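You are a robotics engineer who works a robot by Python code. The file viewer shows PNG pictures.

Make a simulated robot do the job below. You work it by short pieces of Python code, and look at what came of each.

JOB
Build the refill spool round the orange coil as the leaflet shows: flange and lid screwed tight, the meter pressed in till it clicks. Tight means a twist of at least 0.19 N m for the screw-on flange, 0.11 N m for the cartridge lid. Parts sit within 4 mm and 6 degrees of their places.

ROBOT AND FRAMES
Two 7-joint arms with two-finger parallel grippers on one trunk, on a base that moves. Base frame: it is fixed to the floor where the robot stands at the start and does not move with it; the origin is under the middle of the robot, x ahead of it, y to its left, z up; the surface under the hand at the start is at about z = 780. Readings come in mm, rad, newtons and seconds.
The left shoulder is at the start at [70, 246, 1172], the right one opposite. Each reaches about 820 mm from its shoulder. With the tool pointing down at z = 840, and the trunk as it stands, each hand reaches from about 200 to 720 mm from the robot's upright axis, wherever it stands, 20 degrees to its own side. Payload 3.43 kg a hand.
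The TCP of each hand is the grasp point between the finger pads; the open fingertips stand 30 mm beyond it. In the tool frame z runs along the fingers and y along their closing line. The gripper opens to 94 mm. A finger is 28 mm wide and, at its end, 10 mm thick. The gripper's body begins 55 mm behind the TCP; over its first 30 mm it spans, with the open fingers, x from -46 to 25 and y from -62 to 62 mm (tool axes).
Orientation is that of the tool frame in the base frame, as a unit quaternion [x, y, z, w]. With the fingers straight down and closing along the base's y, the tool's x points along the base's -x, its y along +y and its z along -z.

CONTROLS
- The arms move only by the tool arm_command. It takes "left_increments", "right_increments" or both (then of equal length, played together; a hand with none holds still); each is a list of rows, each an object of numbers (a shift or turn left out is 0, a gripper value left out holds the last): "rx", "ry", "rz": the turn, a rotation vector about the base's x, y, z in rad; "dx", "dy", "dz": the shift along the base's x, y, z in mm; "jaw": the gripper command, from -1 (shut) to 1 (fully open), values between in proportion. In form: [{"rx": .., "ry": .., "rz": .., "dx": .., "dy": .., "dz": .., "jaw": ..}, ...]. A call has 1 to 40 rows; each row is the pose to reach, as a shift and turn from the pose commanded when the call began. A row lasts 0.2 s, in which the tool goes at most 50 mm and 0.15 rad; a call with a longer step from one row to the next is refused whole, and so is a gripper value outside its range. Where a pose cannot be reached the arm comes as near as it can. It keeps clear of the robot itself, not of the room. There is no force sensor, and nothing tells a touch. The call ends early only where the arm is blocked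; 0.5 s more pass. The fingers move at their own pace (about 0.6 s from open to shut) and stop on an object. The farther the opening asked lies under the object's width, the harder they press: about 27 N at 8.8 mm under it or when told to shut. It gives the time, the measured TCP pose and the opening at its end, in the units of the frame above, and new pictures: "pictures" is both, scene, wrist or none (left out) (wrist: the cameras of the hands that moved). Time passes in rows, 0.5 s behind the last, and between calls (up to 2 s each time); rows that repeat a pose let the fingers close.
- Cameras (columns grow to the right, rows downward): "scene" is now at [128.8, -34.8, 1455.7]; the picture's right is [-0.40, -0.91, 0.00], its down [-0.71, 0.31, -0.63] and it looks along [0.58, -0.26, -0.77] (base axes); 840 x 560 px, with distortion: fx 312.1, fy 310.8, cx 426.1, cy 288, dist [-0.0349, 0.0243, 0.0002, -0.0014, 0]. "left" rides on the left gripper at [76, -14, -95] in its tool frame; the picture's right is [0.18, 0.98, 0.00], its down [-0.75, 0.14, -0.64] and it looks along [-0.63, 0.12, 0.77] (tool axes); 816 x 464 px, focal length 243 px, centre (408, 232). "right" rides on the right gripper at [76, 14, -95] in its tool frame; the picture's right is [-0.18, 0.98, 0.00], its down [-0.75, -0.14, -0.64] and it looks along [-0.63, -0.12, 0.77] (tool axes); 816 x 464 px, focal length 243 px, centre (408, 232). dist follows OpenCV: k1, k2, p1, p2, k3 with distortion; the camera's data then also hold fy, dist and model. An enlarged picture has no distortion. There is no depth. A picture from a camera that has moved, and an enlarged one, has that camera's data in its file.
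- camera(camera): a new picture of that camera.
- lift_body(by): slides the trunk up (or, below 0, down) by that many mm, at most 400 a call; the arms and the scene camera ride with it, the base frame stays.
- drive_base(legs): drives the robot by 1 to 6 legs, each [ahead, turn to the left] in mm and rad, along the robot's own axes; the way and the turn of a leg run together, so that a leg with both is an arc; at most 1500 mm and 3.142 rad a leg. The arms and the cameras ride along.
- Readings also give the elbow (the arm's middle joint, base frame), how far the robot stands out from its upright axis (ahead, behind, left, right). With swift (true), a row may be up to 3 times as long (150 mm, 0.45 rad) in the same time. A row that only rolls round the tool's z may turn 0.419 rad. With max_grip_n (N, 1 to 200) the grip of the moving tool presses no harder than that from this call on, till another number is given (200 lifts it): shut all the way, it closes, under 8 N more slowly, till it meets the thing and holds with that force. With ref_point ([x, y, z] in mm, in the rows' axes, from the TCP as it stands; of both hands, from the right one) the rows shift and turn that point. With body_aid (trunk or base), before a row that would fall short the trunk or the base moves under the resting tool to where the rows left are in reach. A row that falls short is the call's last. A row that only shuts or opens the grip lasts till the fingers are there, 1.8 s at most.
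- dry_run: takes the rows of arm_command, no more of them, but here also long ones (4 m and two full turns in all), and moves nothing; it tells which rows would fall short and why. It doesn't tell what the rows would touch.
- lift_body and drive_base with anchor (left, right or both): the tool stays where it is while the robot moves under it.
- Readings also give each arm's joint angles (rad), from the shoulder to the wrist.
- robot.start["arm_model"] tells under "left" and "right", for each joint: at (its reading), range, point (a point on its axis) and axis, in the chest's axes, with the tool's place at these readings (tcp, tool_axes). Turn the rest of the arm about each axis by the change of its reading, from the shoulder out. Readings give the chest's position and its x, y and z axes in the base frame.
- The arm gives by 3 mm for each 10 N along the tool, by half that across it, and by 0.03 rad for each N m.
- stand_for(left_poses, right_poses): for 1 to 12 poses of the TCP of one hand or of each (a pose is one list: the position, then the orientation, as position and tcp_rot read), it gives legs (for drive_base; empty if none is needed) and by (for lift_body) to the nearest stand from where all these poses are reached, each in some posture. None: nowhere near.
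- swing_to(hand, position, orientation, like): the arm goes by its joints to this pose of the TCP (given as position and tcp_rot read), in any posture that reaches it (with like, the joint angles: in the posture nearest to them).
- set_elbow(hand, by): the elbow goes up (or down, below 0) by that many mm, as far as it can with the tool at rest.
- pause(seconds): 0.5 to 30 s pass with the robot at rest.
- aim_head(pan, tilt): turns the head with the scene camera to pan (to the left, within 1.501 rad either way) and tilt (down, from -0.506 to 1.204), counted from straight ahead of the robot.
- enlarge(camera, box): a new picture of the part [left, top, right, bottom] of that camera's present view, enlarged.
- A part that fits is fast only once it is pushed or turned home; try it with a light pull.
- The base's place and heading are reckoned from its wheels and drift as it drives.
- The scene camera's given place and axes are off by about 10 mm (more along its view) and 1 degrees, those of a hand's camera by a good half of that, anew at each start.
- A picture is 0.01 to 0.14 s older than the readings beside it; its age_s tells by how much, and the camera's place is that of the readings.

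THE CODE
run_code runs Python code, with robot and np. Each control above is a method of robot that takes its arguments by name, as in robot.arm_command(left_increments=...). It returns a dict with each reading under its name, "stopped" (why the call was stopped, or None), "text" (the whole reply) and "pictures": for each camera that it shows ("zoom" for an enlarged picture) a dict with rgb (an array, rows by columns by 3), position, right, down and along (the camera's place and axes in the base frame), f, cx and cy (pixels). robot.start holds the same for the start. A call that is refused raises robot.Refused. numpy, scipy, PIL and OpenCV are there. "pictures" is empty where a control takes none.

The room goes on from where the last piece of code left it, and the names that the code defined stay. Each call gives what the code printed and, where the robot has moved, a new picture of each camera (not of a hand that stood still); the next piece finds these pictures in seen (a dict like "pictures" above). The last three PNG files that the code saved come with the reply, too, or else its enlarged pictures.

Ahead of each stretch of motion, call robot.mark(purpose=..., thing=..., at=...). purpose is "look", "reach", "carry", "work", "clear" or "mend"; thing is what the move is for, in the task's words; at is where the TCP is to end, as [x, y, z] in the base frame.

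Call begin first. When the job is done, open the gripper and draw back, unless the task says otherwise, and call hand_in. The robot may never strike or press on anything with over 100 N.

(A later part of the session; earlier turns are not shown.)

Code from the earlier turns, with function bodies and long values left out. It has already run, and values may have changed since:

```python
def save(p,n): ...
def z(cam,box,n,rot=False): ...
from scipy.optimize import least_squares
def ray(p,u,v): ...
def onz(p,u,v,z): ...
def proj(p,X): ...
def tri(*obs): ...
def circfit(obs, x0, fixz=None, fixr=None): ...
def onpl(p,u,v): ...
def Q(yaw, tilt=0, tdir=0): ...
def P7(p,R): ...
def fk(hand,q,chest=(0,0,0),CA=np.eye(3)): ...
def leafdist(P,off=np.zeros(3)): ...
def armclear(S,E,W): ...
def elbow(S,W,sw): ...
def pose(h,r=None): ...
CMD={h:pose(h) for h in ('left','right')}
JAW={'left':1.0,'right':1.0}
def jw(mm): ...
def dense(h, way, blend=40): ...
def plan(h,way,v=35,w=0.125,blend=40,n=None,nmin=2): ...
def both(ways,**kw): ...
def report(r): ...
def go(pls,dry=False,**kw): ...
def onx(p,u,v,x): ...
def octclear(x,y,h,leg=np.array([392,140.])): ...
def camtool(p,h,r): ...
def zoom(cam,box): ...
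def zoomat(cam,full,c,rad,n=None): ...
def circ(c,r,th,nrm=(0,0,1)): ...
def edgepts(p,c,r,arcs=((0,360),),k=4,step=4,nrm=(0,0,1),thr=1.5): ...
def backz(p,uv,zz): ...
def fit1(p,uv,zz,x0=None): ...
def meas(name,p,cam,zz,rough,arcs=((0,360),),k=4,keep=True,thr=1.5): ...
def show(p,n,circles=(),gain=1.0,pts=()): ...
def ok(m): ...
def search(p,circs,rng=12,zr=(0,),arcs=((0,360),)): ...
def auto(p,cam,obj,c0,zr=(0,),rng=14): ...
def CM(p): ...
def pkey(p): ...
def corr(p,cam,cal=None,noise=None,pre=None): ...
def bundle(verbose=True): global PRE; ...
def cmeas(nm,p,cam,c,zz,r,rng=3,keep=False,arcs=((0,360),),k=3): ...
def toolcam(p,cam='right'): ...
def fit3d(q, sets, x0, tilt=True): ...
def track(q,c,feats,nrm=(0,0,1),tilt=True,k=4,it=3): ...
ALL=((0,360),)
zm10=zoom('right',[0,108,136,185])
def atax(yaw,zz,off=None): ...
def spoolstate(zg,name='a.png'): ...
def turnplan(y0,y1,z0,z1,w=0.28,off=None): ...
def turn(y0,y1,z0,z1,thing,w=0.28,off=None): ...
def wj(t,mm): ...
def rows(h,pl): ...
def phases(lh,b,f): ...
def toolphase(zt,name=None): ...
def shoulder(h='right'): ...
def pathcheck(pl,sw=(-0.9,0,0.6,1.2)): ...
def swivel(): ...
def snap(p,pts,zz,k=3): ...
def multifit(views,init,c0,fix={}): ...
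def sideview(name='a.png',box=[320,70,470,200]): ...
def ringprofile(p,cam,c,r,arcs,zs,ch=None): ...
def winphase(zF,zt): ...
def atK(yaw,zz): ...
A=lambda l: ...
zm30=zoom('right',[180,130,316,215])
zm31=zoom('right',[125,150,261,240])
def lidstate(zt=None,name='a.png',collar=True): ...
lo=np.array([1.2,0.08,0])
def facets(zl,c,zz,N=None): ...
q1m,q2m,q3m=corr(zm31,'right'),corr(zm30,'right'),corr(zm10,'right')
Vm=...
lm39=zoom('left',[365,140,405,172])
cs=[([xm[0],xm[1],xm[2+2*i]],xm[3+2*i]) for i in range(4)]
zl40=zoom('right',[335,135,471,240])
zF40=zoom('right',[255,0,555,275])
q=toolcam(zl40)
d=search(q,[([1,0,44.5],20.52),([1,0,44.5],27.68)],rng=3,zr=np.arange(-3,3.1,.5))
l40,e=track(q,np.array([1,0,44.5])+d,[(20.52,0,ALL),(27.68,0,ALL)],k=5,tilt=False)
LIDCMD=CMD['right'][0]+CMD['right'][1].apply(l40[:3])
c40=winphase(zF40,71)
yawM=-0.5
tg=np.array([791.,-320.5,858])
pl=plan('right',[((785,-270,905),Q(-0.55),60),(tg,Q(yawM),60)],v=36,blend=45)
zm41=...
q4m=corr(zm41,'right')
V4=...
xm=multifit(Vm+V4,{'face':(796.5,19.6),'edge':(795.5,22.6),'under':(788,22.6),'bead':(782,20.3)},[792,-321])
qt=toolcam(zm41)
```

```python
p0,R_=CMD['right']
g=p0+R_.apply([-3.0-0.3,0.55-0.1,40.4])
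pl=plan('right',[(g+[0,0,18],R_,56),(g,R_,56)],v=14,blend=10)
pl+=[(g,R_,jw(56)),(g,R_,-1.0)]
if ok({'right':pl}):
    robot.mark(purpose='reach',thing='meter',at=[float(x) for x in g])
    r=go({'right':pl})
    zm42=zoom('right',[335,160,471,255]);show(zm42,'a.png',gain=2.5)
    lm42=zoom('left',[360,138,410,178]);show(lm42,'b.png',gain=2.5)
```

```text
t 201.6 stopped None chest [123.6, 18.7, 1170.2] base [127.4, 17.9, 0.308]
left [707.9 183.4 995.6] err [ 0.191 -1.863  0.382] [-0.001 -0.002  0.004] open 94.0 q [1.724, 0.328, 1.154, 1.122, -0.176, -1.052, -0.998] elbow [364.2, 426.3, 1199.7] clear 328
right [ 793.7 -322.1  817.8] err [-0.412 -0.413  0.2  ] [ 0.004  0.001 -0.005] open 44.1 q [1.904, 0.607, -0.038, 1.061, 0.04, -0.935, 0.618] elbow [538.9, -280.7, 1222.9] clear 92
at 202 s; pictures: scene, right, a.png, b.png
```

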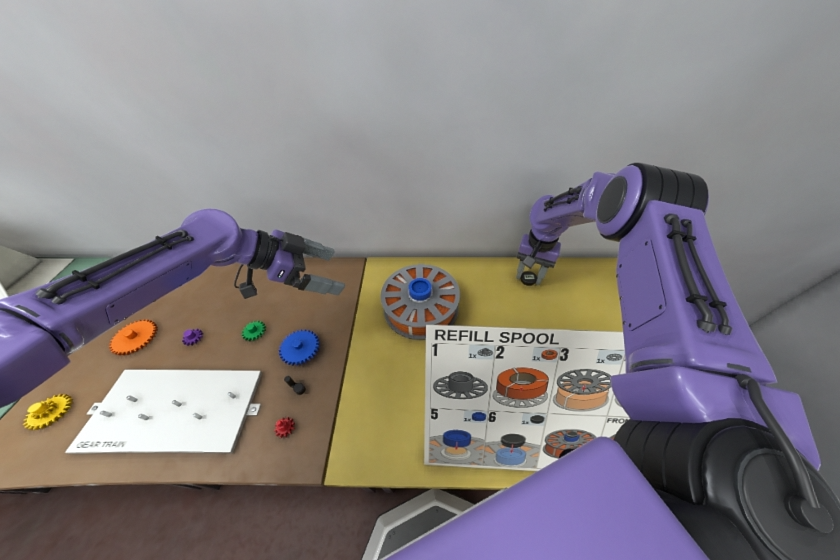

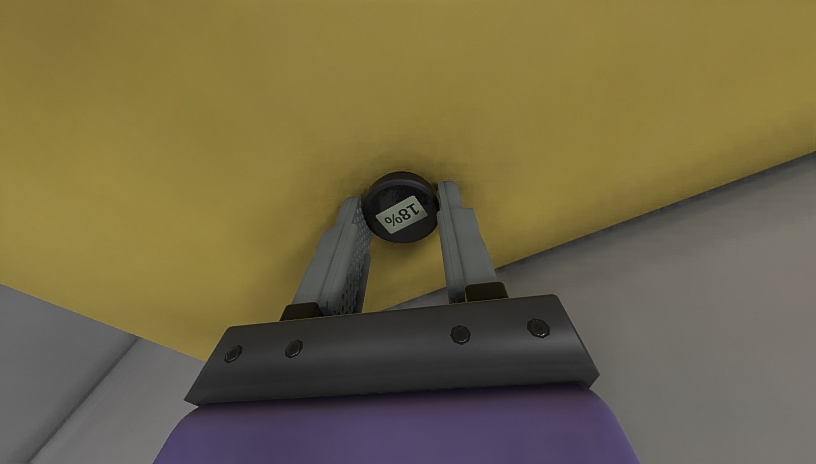

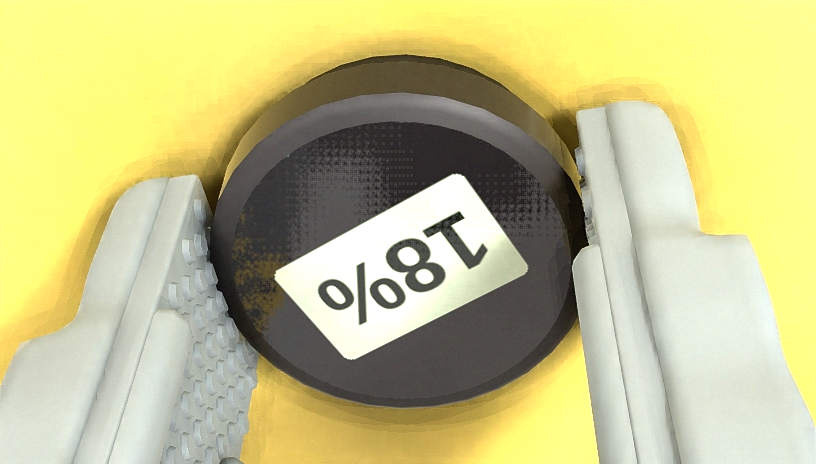

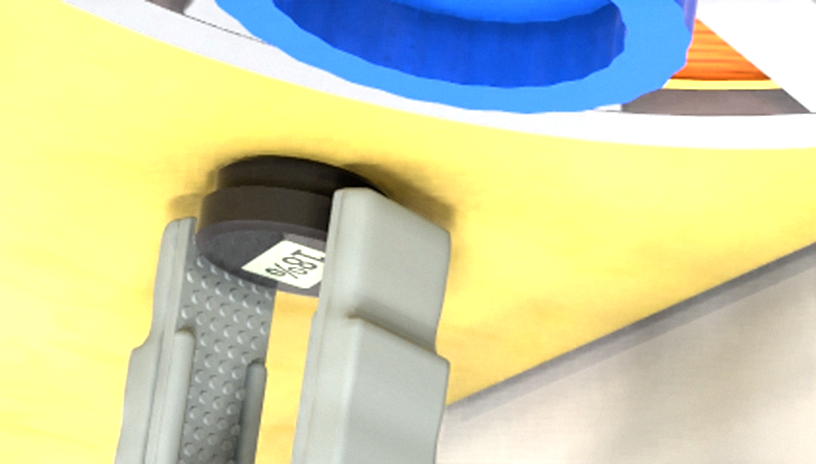

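```python
MF=[(19.96,-1.2,((-60,60),(140,220))),(22.7,0,((-60,55),(140,220))),(22.57,7.9,((-55,50),))]
def meterintool(p,c0=[0.5,0,21.5]):
    q=toolcam(p);d=search(q,[(np.array(c0)+[0,0,dz],r_) for r_,dz,_ in MF],rng=2.25,zr=np.arange(-3,3.1,.5),arcs=((-60,60),(140,220)))
    x,e=track(q,np.array(c0)+d,MF,k=4);print('meter in tool',x,e);return x,q
xm42,q=meterintool(zm42);show(q,'a.png',gain=2.5)
mo=np.r_[xm42[:2],0];AX=LIDCMD[:2].copy()
zbot=xm42[2]+7.9+7.5;print('plug end at tool z',zbot)
p0,R_=CMD['right'];yawP=-0.15
pl=plan('right',[(p0+[-3,8,85],Q(-0.48),None),((742,-40,928),Q(-0.2),None),atax(yawP,868.4+zbot+7,mo)],v=32,blend=45);pathcheck(pl)
if ok({'right':pl}):
    robot.mark(purpose='carry',thing='meter',at=[float(x) for x in pl[-1][0]])
    r=go({'right':pl})
    zm43=zoom('right',[335,135,471,255]);lm43=zoom('left',[355,100,435,170])
    show(zm43,'b.png',gain=2.2);show(lm43,'c.png',gain=2)
```

```text
meter in tool [ 1.879  0.1   21.111  0.     0.001] 0.043
plug end at tool z 36.510604310082584
rows 15 hand gap 131 arm gaps [66. 98. 85. 38.] reach 500..565
t 205.1 stopped None chest [122.9, 19.9, 1171.8] base [127.4, 17.9, 0.308]
left [707.9 183.5 995.7] err [ 0.191 -1.763  0.482] [-0.001 -0.002  0.004] open 94.0 q [1.723, 0.326, 1.154, 1.122, -0.178, -1.051, -1.0] elbow [362.2, 424.8, 1201.7] clear 328
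right [740.2  -9.2 911.5] err [ 0.261  1.952 -0.411] [ 0.002  0.004 -0.004] open 44.1 q [2.189, 0.052, 0.14, 1.412, 0.045, -0.927, 0.887] elbow [508.3, -128.9, 1317.6] clear 148
at 205 s; pictures: scene, right, a.png, b.png, c.png
```

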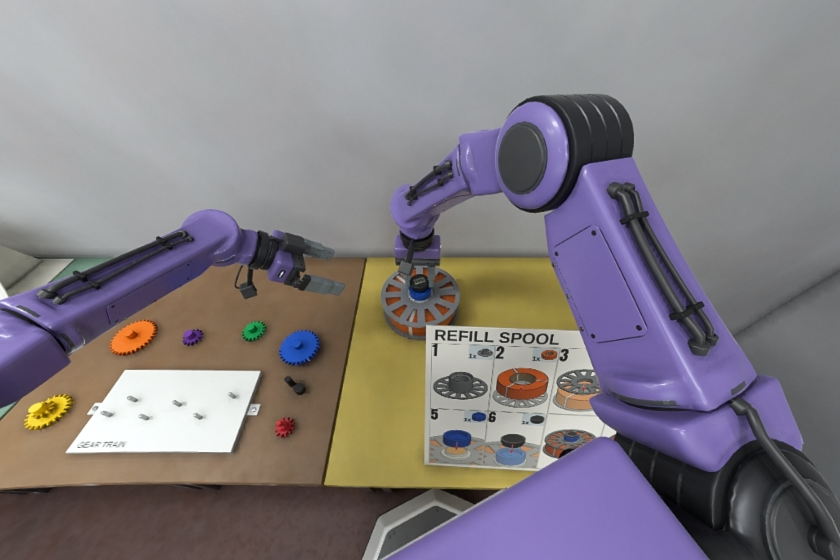

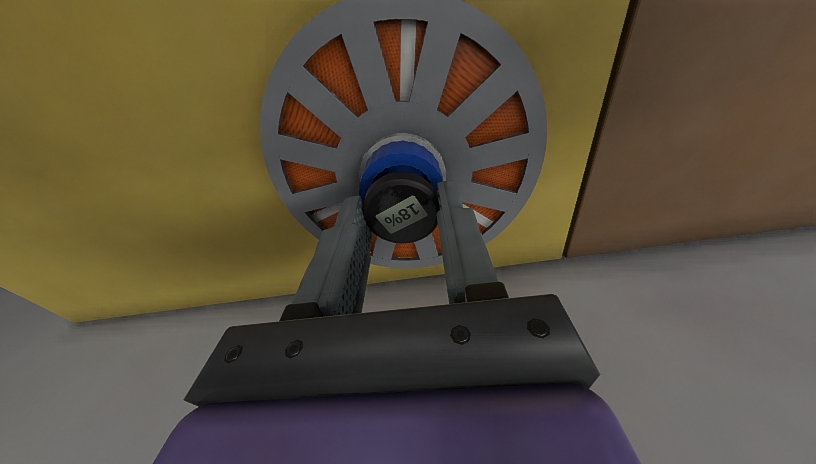

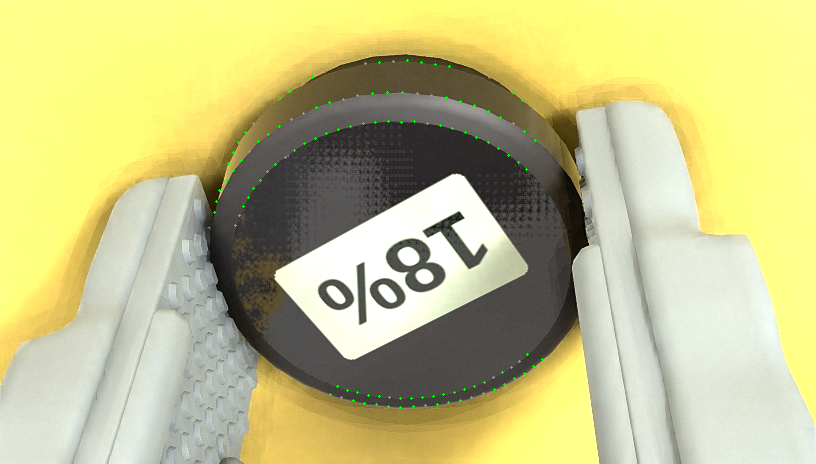

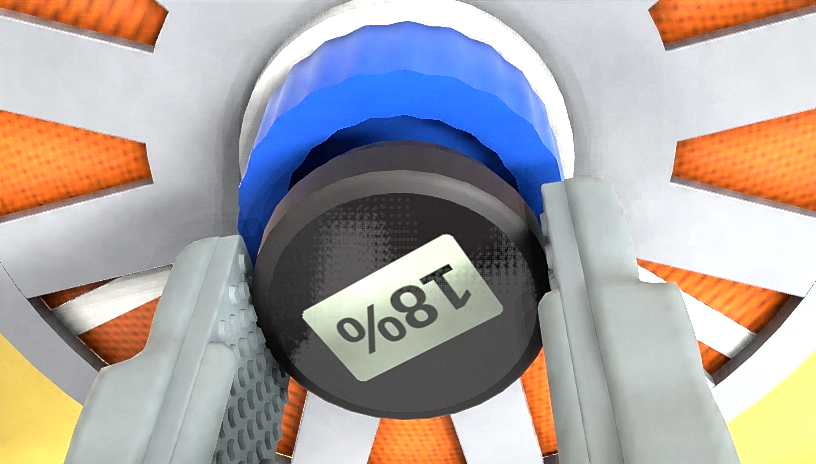

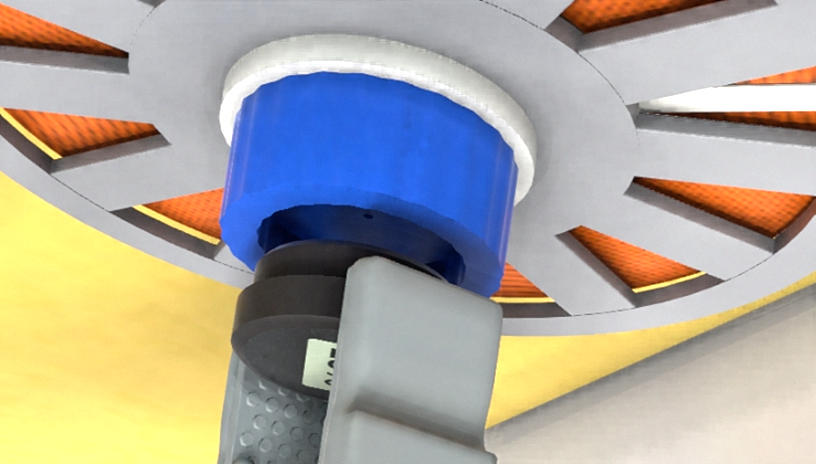

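```python
xm43,q=meterintool(zm43,[1.9,.1,21.1]);o=q['_ov']
zF43=zoom('right',[255,0,555,275]);c43=winphase(zF43,70)
zl_=c43[2]-26.75
d=search(q,[([1.9,0,zl_],27.68),([1.9,0,zl_],20.52),([1.9,0,zl_+20.6],27.68)],rng=3,arcs=((-60,50),))
x,e=track(q,np.array([1.9,0,zl_])+d,[(27.68,0,((-95,65),)),(20.52,0,((-55,40),)),(27.68,20.6,((-50,40),))],tilt=False,k=4);print('lid free z',x[:3],e)
P=np.concatenate([np.c_[backz(q,uv,zl_+dz)[:,:2],np.full(len(uv),r_)] for uv,(r_,dz) in zip(q['_ov'],[(27.68,0),(20.52,0),(27.68,20.6)])])
lid43=least_squares(lambda c:np.linalg.norm(P[:,:2]-c,axis=1)-P[:,2],x[:2],loss='soft_l1',f_scale=.2).x;print('lid at z',zl_,lid43)
q['_ov']+=o;show(q,'a.png',gain=2)
# side check in the left camera
ql=corr(lm43,'left');az0=np.degrees(np.arctan2(ql['position'][1]+10,ql['position'][0]-739))
d=search(ql,[([738.5,-11,868],27.68),([738.5,-11,868],20.52),([738.5,-11,847.4],27.68)],rng=3,zr=(-2,-1,0,1),arcs=((az0-80,az0+80),))
xl_,e=track(ql,np.array([738.5,-11,868])+d,[(27.68,0,((az0-100,az0+100),)),(20.52,0,((az0-90,az0+90),)),(27.68,-20.6,((az0-70,az0+70),))],tilt=False);print('lid by left',xl_[:3],e)
off=Q(yawP).apply(np.r_[xm43[:2]-lid43,0])[:2];print('meter minus lid (base)',off)
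mc=xl_[:2]+off;ze=xl_[2]+zl_-xm43[2]
show(ql,'b.png',gain=3,circles=[([*mc,ze],22.7),([*mc,ze-7.9],22.57),([*mc,ze-15.4],20.3)])
```

```text
meter in tool [ 2.003  0.111 20.945  0.002 -0.001] 0.039
flange in tool [ 0.624 -0.343 69.834] windows phase 10.12
lid free z [ 2.045 -0.449 42.773] 0.118
lid at z 43.08357328800926 [ 1.927 -0.482]
lid by left [737.737  -7.347 868.604] 0.156
meter minus lid (base) [0.013 0.597]
at 205 s; pictures: a.png, b.png
```

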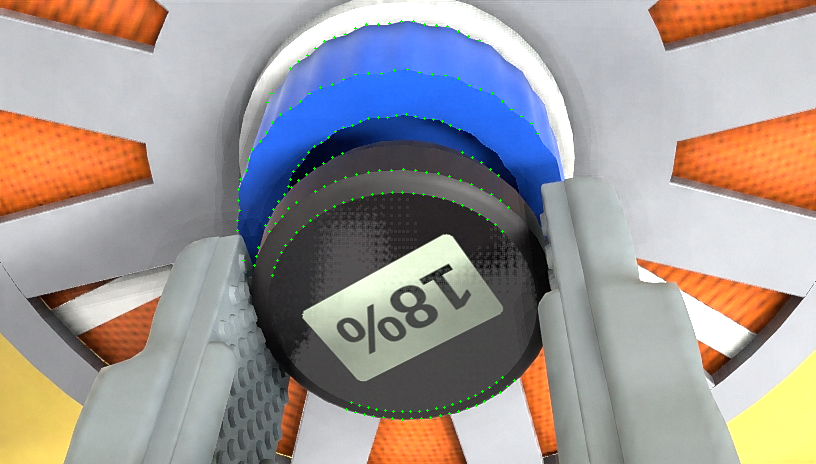

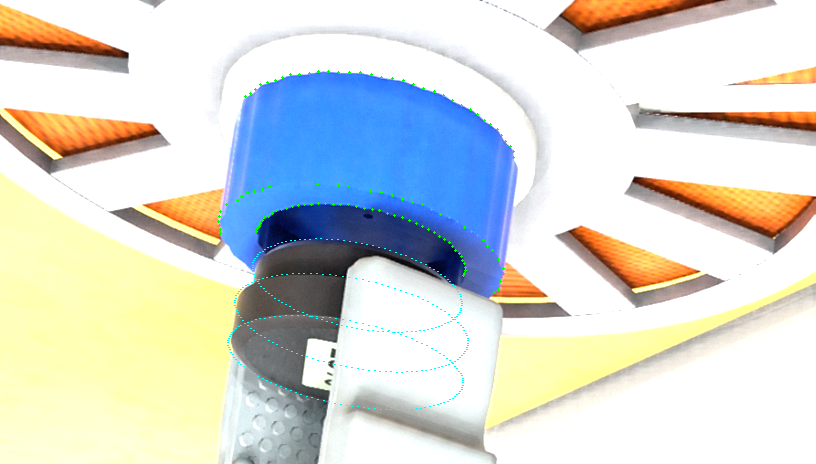

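```python
AX=AX+[-0.3,-0.6];z0=CMD['right'][0][2]
pl=[atax(yawP,z0-d,mo) for d in (1.5,4,6.5,9,11.5,14,16.5,18.5,19.5)]
robot.mark(purpose='work',thing='meter',at=[float(x) for x in pl[-1][0]])
r=go({'right':pl})
def meterstate(c0,zf):
    zm=zoom('right',[335,135,471,255]);x,q=meterintool(zm,c0);c=winphase(zoom('right',[235,0,575,280]),zf)
    print('head underside above lid top %.2f'%(c[2]-26.75-(x[2]+7.9)));show(q,'a.png',gain=2);return x,c
xm44,c44=meterstate([2,.1,21],57)
lm44=zoom('left',[360,98,428,158]);show(lm44,'b.png',gain=2.5)
sm44=zoom('scene',[395,265,445,310]);show(sm44,'c.png',gain=2)
```

```text
t 207.2 stopped None chest [120.8, 19.0, 1171.3] base [127.4, 17.9, 0.308]
left [707.6 185.4 995.9] err [-0.109  0.137  0.682] [-0.002 -0.004  0.004] open 94.0 q [1.721, 0.326, 1.154, 1.121, -0.178, -1.051, -1.0] elbow [362.2, 424.8, 1201.7] clear 326
right [739.1 -11.1 898.5] err [-0.539  0.652  6.089] [ 0.     0.    -0.002] open 44.1 q [2.152, 0.049, 0.136, 1.395, 0.038, -0.902, 0.876] elbow [513.0, -128.0, 1306.3] clear 140
meter in tool [ 1.75   0.038 21.352  0.002 -0.001] 0.036
flange in tool [ 0.734  0.293 56.3  ] windows phase 10.15
head underside above lid top 0.30
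at 207 s; pictures: scene, right, a.png, b.png, c.png
```

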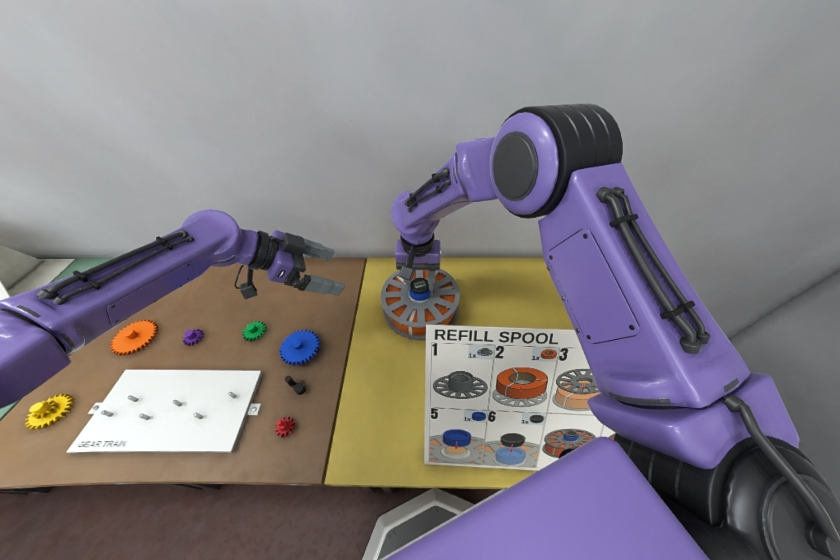

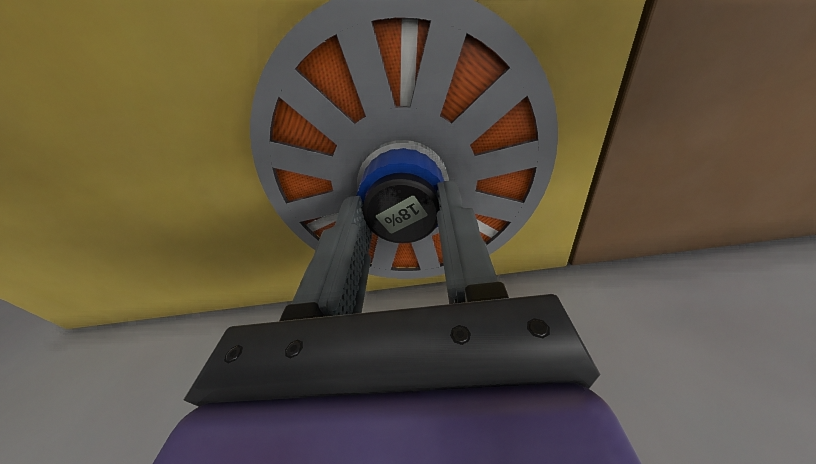

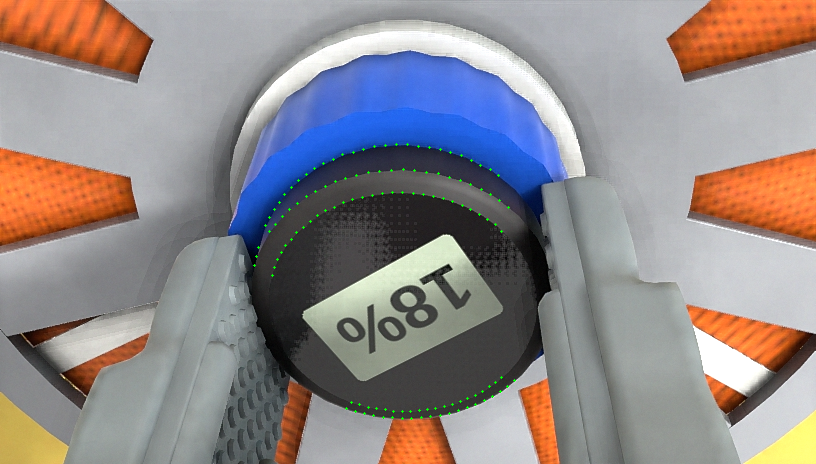

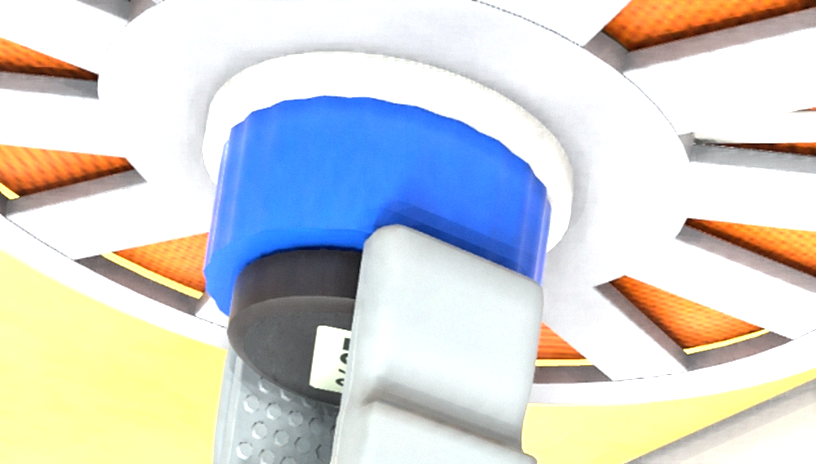

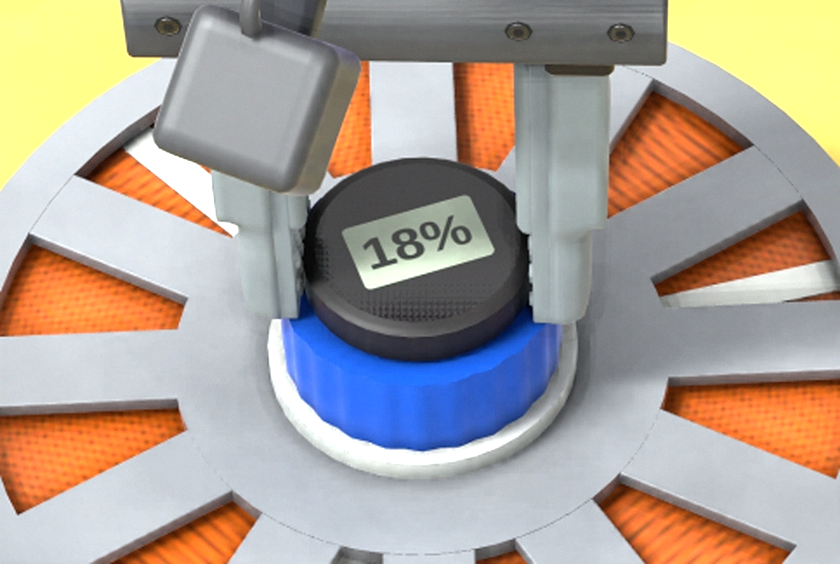

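```python
def sidegap(name='b.png'):
    lm=zoom('left',[360,95,428,160]);ql=corr(lm,'left');az0=np.degrees(np.arctan2(ql['position'][1]+10,ql['position'][0]-739))
    d=search(ql,[([738.5,-10,868],27.68),([738.5,-10,847.4],27.68),([738.5,-10,841.7],30.9)],rng=4.5,zr=np.arange(-2,5.1,1),arcs=((az0-70,az0+70),))
    xl_,e=track(ql,np.array([738.5,-10,868])+d,[(27.68,0,((az0+10,az0+100),)),(27.68,-20.6,((az0-70,az0+70),)),(30.9,-21.3,((az0-80,az0+80),)),(30.9,-26.3,((az0-70,az0+70),))],tilt=False)
    zs=np.arange(-3,12,.1);pr=ringprofile(lm,'left',xl_[:3],22.65,((az0+0,az0+35),),zs)
    i=np.argmin(np.gradient(pr[:,2])[zs<3]);m=(zs>5.5)&(zs<10);j=np.argmax(np.gradient(pr.mean(1))[m])
    print('lid',xl_[:3],e,'head underside at %.1f, edge at %.1f above the lid'%(zs[i],zs[m][j]))
    show(ql,name,gain=2.5,circles=[(xl_[:3]+[0,0,zs[i]],22.65),(xl_[:3]+[0,0,zs[m][j]],22.65)]);return lm,xl_
lm44,xl44=sidegap('c.png')
z1=CMD['right'][0][2];print(z1)
pl=[atax(yawP,z1+d,mo) for d in (2.5,5.5,8,9.5)]
robot.mark(purpose='work',thing='meter',at=[float(x) for x in pl[-1][0]])
r=go({'right':pl})
xm45,c45=meterstate([2,.1,21],60)
lm45,xl45=sidegap()
```

```text
lid [738.69  -10.822 868.774] 0.098 head underside at 0.3, edge at 8.4 above the lid
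892.4106043100826
t 208.5 stopped None chest [124.1, 17.5, 1172.5] base [127.5, 17.9, 0.308]
left [709.5 185.6 996.1] err [1.791 0.337 0.882] [-0.    -0.002  0.007] open 94.0 q [1.723, 0.326, 1.154, 1.121, -0.176, -1.051, -1.0] elbow [362.2, 424.8, 1201.7] clear 326
right [740.  -10.6 903.1] err [0.361 1.152 1.189] [ 0.002  0.004 -0.002] open 44.1 q [2.168, 0.051, 0.136, 1.407, 0.044, -0.909, 0.878] elbow [508.5, -127.5, 1311.2] clear 145
meter in tool [ 1.873  0.088 21.168  0.004 -0.002] 0.037
flange in tool [ 0.819 -0.023 60.531] windows phase 10.18
head underside above lid top 4.71
lid [737.8   -10.518 868.006] 0.08 head underside at 1.0, edge at 5.5 above the lid
at 208 s; pictures: scene, right, c.png, a.png, b.png
```

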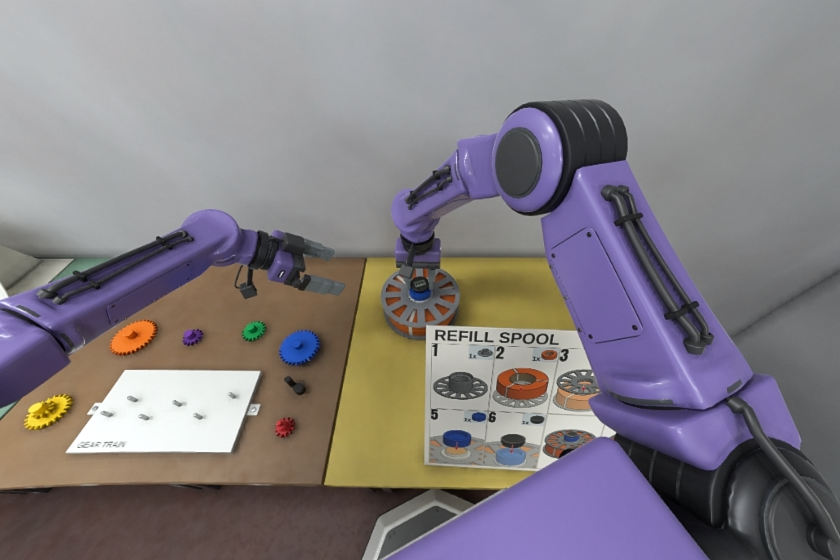

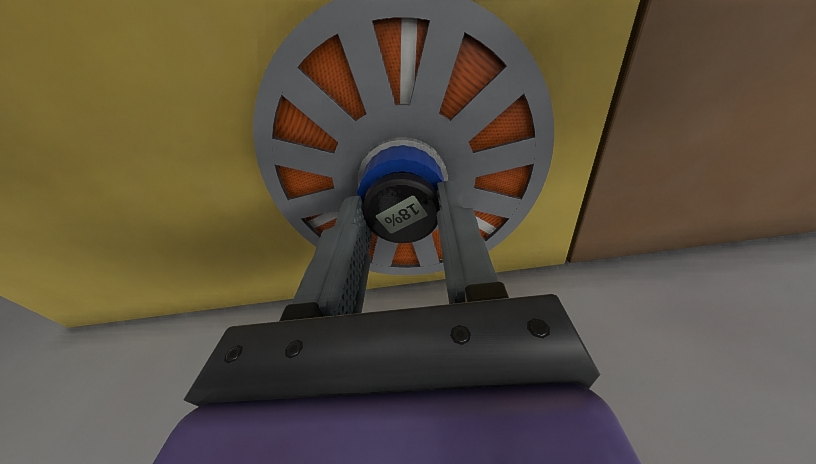

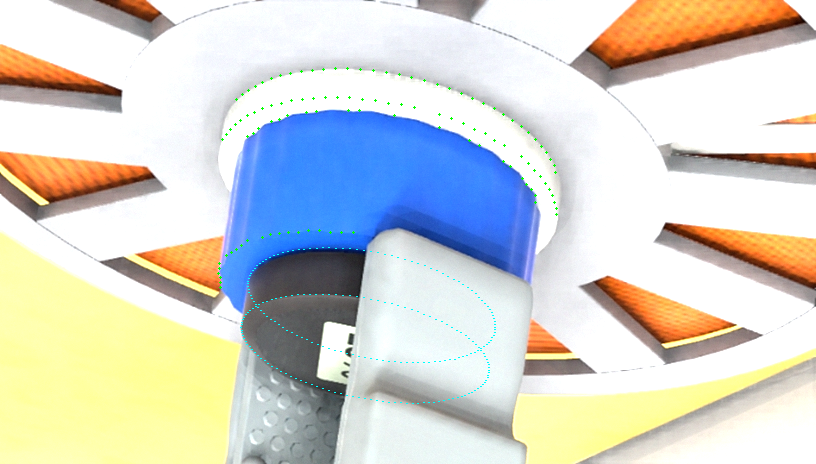

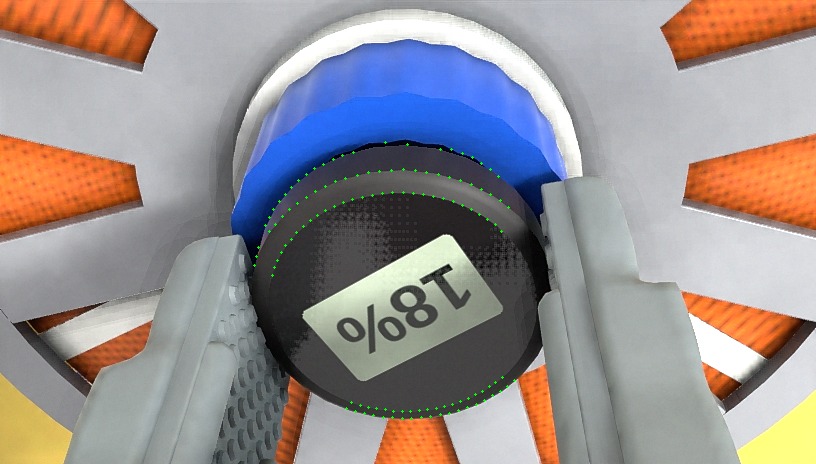

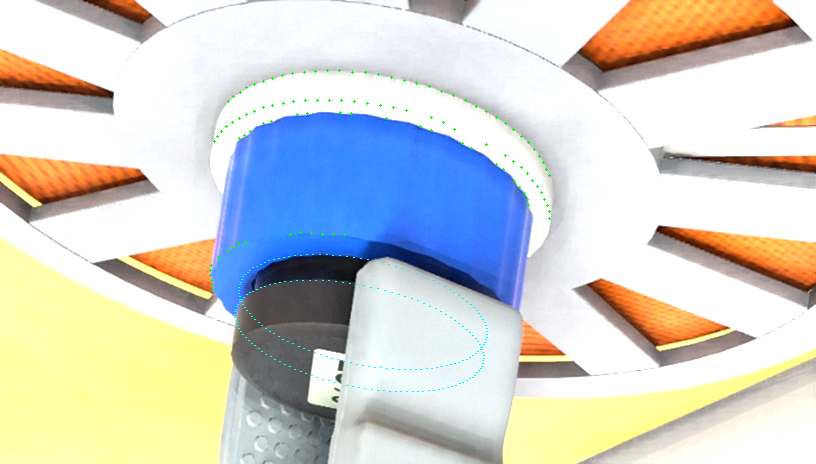

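```python
z0_=np.zeros(3)
pl=[atax(yawP,899.5,mo),atax(yawP,897.2,mo),atax(yawP,897.2,mo),wj(atax(yawP,897.2,mo),54),wj(atax(yawP,902,mo),54),wj(atax(yawP,910,mo),54),wj(atax(yawP,914,z0_),54),wj(atax(yawP,914.5,z0_),54),wj(atax(yawP,914.5,z0_),4)]
robot.mark(purpose='work',thing='meter',at=[float(x) for x in pl[-1][0]])
r=go({'right':pl})
lm46,xl46=sidegap('a.png')
pl=[atax(yawP,zz,z0_) for zz in (912,909,906.5,904,901.5,899,897,896.3,896.3)]
robot.mark(purpose='work',thing='meter',at=[float(x) for x in pl[-1][0]])
r=go({'right':pl})
lm47,xl47=sidegap('b.png')
```

```text
t 211.2 stopped None chest [124.1, 17.5, 1172.5] base [127.4, 17.9, 0.308]
left [709.5 185.6 996. ] err [1.791 0.337 0.782] [-0.    -0.002  0.007] open 94.0 q [1.723, 0.326, 1.154, 1.121, -0.176, -1.051, -1.0] elbow [362.2, 424.8, 1201.7] clear 326
right [739.1 -11.1 916.6] err [1.304 0.273 2.1  ] [ 0.002  0.004 -0.002] open 3.9 q [2.201, 0.051, 0.138, 1.421, 0.052, -0.93, 0.885] elbow [506.3, -126.1, 1317.4] clear 151
lid [737.965 -10.451 868.071] 0.096 head underside at 0.9, edge at 9.2 above the lid
t 213.1 stopped None chest [121.0, 18.1, 1171.9] base [127.4, 17.9, 0.307]
left [706.1 184.3 995.3] err [-1.609 -0.963  0.082] [-0.004 -0.006  0.003] open 94.0 q [1.721, 0.326, 1.154, 1.121, -0.178, -1.051, -1.0] elbow [364.9, 425.2, 1203.2] clear 326
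right [738.5 -11.4 907.5] err [ 0.704 -0.027 11.2  ] [ 0.002 -0.004 -0.002] open 3.8 q [2.175, 0.045, 0.133, 1.408, 0.047, -0.909, 0.878] elbow [508.5, -126.2, 1312.0] clear 144
lid [737.567 -12.847 867.458] 0.075 head underside at 0.0, edge at 7.9 above the lid
at 213 s; pictures: scene, right, a.png, b.png
```

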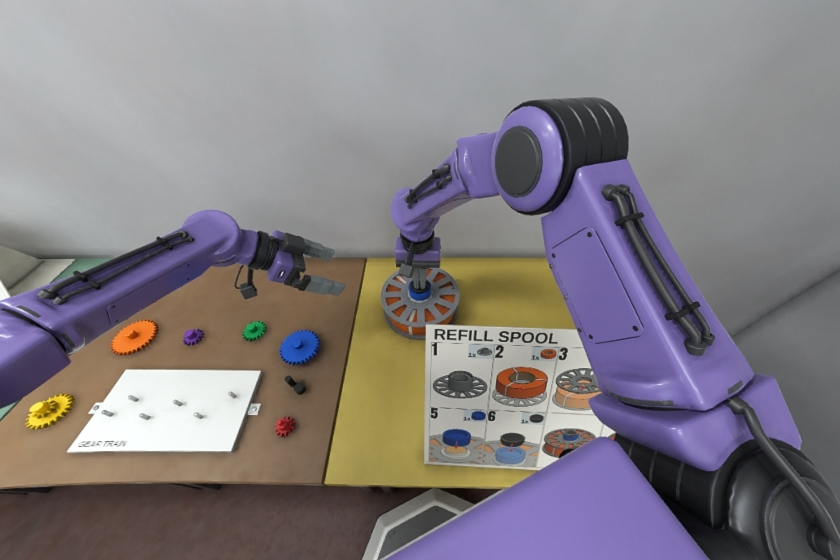

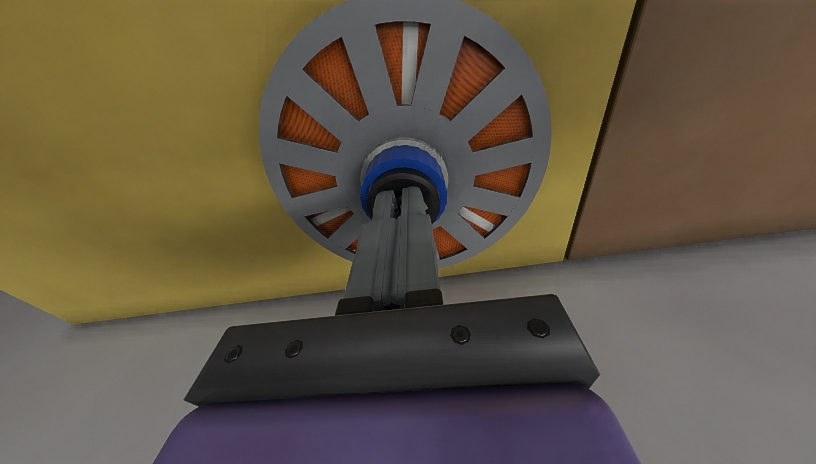

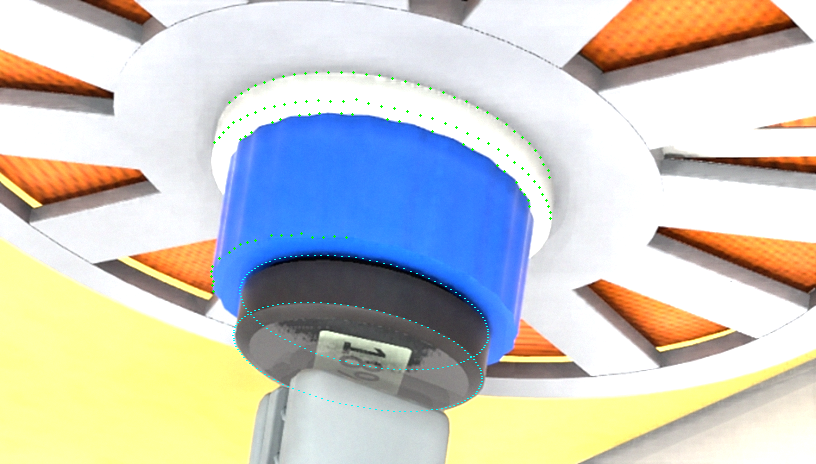

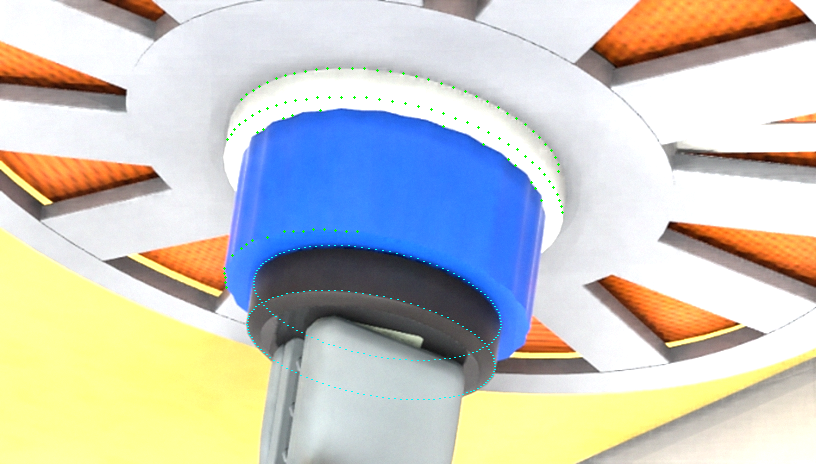

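```python
pl=[atax(yawP,900,z0_),atax(yawP,905.5,z0_),atax(yawP,910,z0_),atax(yawP,911.5,z0_),wj(atax(yawP,911.5,z0_),55)]
robot.mark(purpose='work',thing='meter',at=[float(x) for x in pl[-1][0]])
r=go({'right':pl})
lm48,xl48=sidegap('b.png')
xm48,c48=meterstate([0.5,.1,35.5],70)
```

```text
t 214.6 stopped None chest [124.7, 19.2, 1171.4] base [127.4, 17.9, 0.308]
left [709.2 185.2 994.7] err [ 1.491 -0.063 -0.518] [-0.    -0.002  0.007] open 94.0 q [1.723, 0.328, 1.154, 1.122, -0.176, -1.051, -0.998] elbow [361.4, 423.6, 1203.0] clear 328
right [738.9 -11.1 911.4] err [ 1.104  0.273 -0.1  ] [-0.002  0.    -0.002] open 54.9 q [2.194, 0.056, 0.145, 1.422, 0.03, -0.923, 0.895] elbow [507.5, -129.2, 1319.8] clear 149
lid [737.469 -10.643 867.826] 0.087 head underside at -0.1, edge at 7.9 above the lid
meter in tool [ 0.687  0.239 34.844  0.002  0.002] 0.038
flange in tool [-0.165  0.474 69.528] windows phase 10.17
head underside above lid top 0.03
at 215 s; pictures: scene, right, b.png, a.png
```

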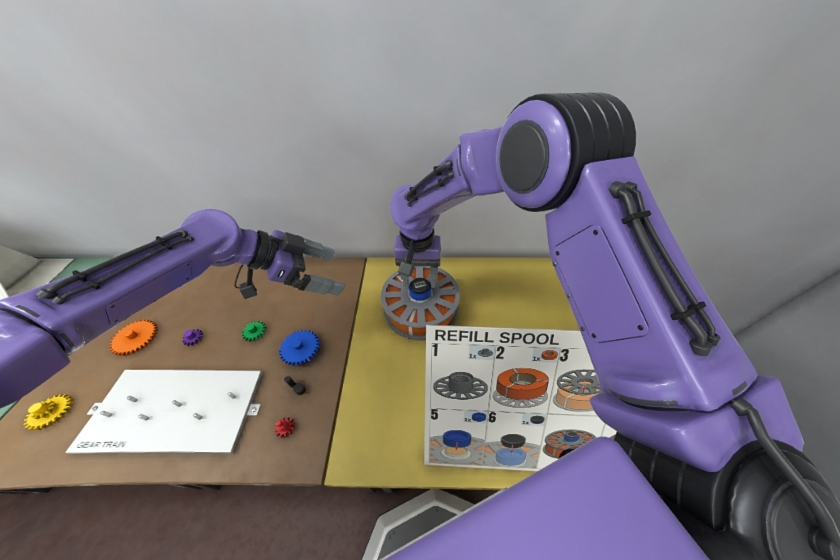

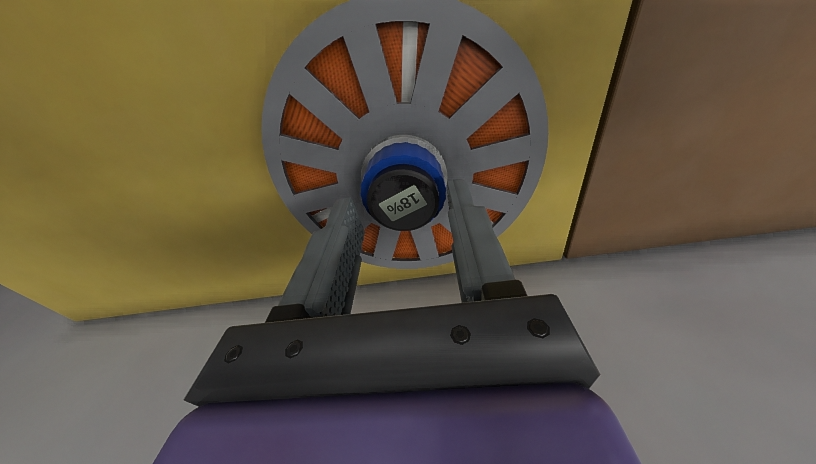

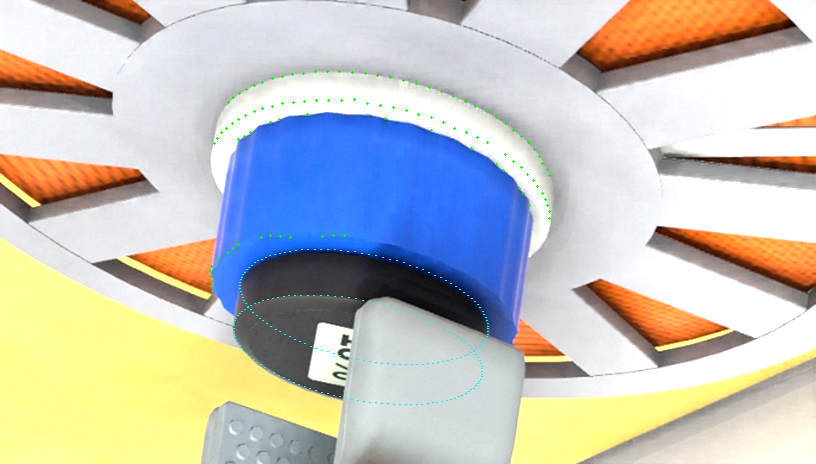

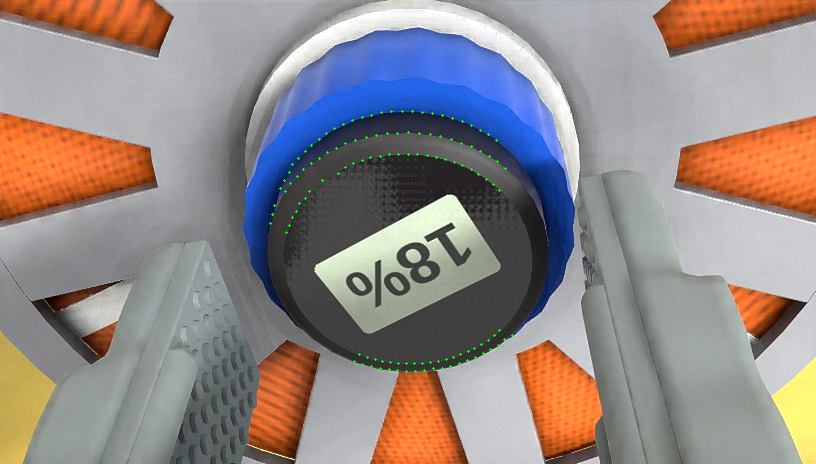

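```python
AX=AX+Q(yawP).apply([0,0.14,0])[:2]
pl=[atax(yawP,zz,z0_) for zz in (909,904.5,901.3,900.5,900.5)]+[(atax(yawP,900.5,z0_)[0],Q(yawP),-1.0)]+[(atax(yawP,zz,z0_)[0],Q(yawP),-1.0) for zz in (901.5,903,903.8)]
robot.mark(purpose='work',thing='meter',at=[float(x) for x in pl[-1][0]])
r=go({'right':pl})
xm49,c49=meterstate([0.7,.1,23.9],61.5)
lm49,xl49=sidegap('b.png')
```

```text
t 217.1 stopped None chest [124.8, 19.1, 1171.4] base [127.4, 17.9, 0.308]
left [709.3 185.  994.6] err [ 1.591 -0.263 -0.618] [-0.002 -0.002  0.005] open 94.0 q [1.723, 0.326, 1.154, 1.122, -0.176, -1.051, -0.998] elbow [361.4, 423.6, 1203.0] clear 328
right [737.4 -11.5 903.5] err [-0.417 -0.266 -0.3  ] [-0.004  0.    -0.004] open 44.0 q [2.176, 0.051, 0.143, 1.417, 0.026, -0.908, 0.894] elbow [508.3, -126.3, 1308.7] clear 144
meter in tool [ 0.733  0.119 24.068  0.002  0.003] 0.037
flange in tool [-0.689  0.296 61.861] windows phase 10.13
head underside above lid top 3.14
lid [737.013 -10.5   870.89 ] 0.08 head underside at 0.0, edge at 8.0 above the lid
at 217 s; pictures: scene, right, a.png, b.png
```

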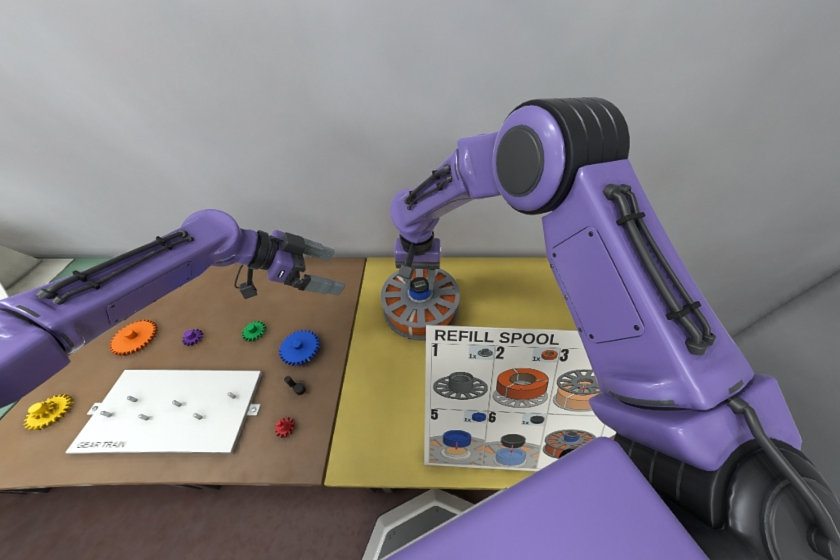

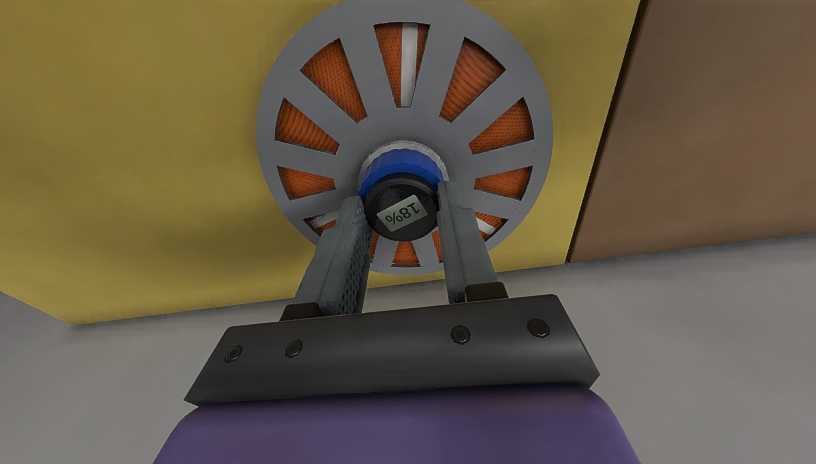

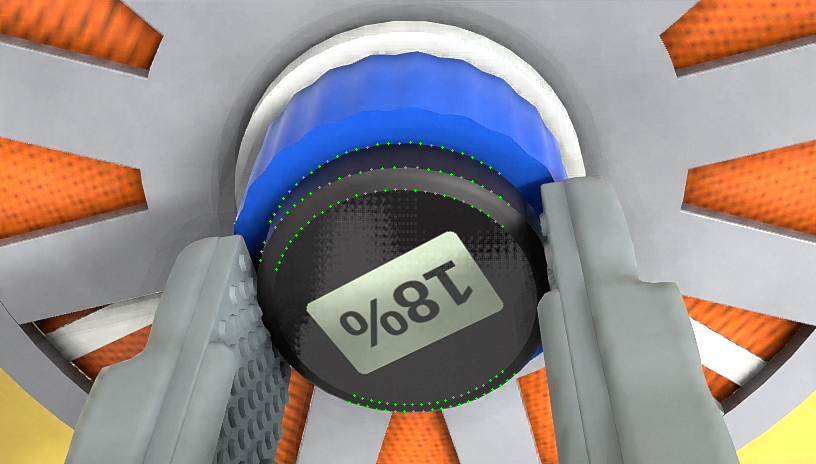

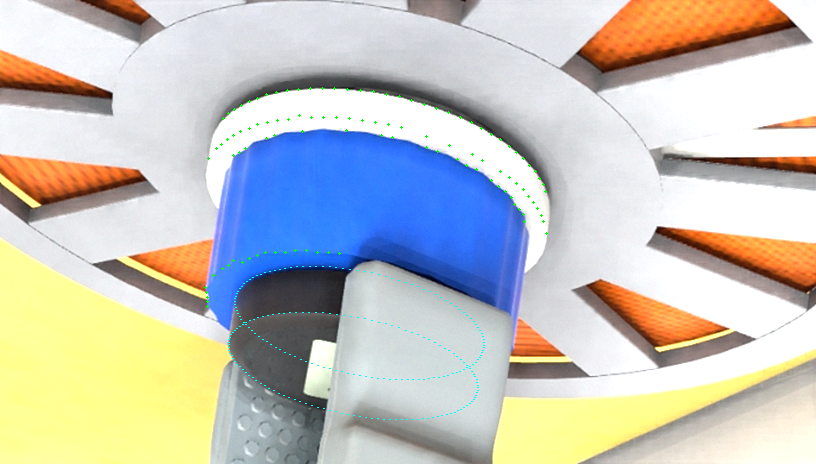

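```python
AX=AX+Q(yawP).apply([-1.1,0.1,0])[:2]
pl=[atax(yawP,zz,z0_) for zz in (902.5,900.8,899.5,899.5)]+[wj(atax(yawP,899.5,z0_),70)]
pb=atax(yawP,899.5,z0_)[0];sv=(CMD['right'],JAW['right']);CMD['right']=(pb,Q(yawP));JAW['right']=jw(70)
pl+=plan('right',[(pb+[0,0,65],Q(yawP),94),((715,-130,1020),Q(0.0),94)],v=36,blend=30)
CMD['right'],JAW['right']=sv
pathcheck(pl)
if ok({'right':pl}):
    robot.mark(purpose='clear',thing='refill spool',at=[715,-130,1020])
    r=go({'right':pl})
    lm50,xl50=sidegap('c.png')
    lh50,b50,f50=spoolstate(842,'b.png');phases(lh50,b50,f50)
    print('lid relative to flange',xl50[:3]-f50[:3])
    save(zoom('left',[300,0,500,185]),'b.png')
    save(zoom('scene',[360,250,490,350]),'a.png')
```

```text
rows 13 hand gap 123 arm gaps [ 89. 139. 130.  79.] reach 455..513
t 220.4 stopped None chest [122.6, 19.1, 1169.2] base [127.4, 17.9, 0.308]
left [709.1 185.1 994.6] err [ 1.391 -0.163 -0.618] [-0.002 -0.002  0.005] open 94.0 q [1.724, 0.328, 1.154, 1.122, -0.176, -1.052, -0.998] elbow [362.8, 423.3, 1201.4] clear 327
right [ 716.6 -131.4 1020.3] err [ 1.6 -1.4  0.3] [ 0.     0.006 -0.004] open 93.9 q [2.604, 0.309, 0.019, 1.702, -0.056, -1.075, 0.675] elbow [447.7, -228.4, 1395.7] clear 176
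lid [738.016 -10.434 867.724] 0.086 head underside at 0.0, edge at 7.9 above the lid
base [738.449 -10.945 783.048] 0.05 flange [737.786 -10.535 842.714   0.002   0.014] 0.285 rel [-0.663  0.41  59.667]
flange windows phase 10.56 deg (mod 30), strap 159.43 deg
lid relative to flange [ 0.231  0.102 25.01 ]
at 220 s; pictures: scene, right, c.png, b.png, a.png
```

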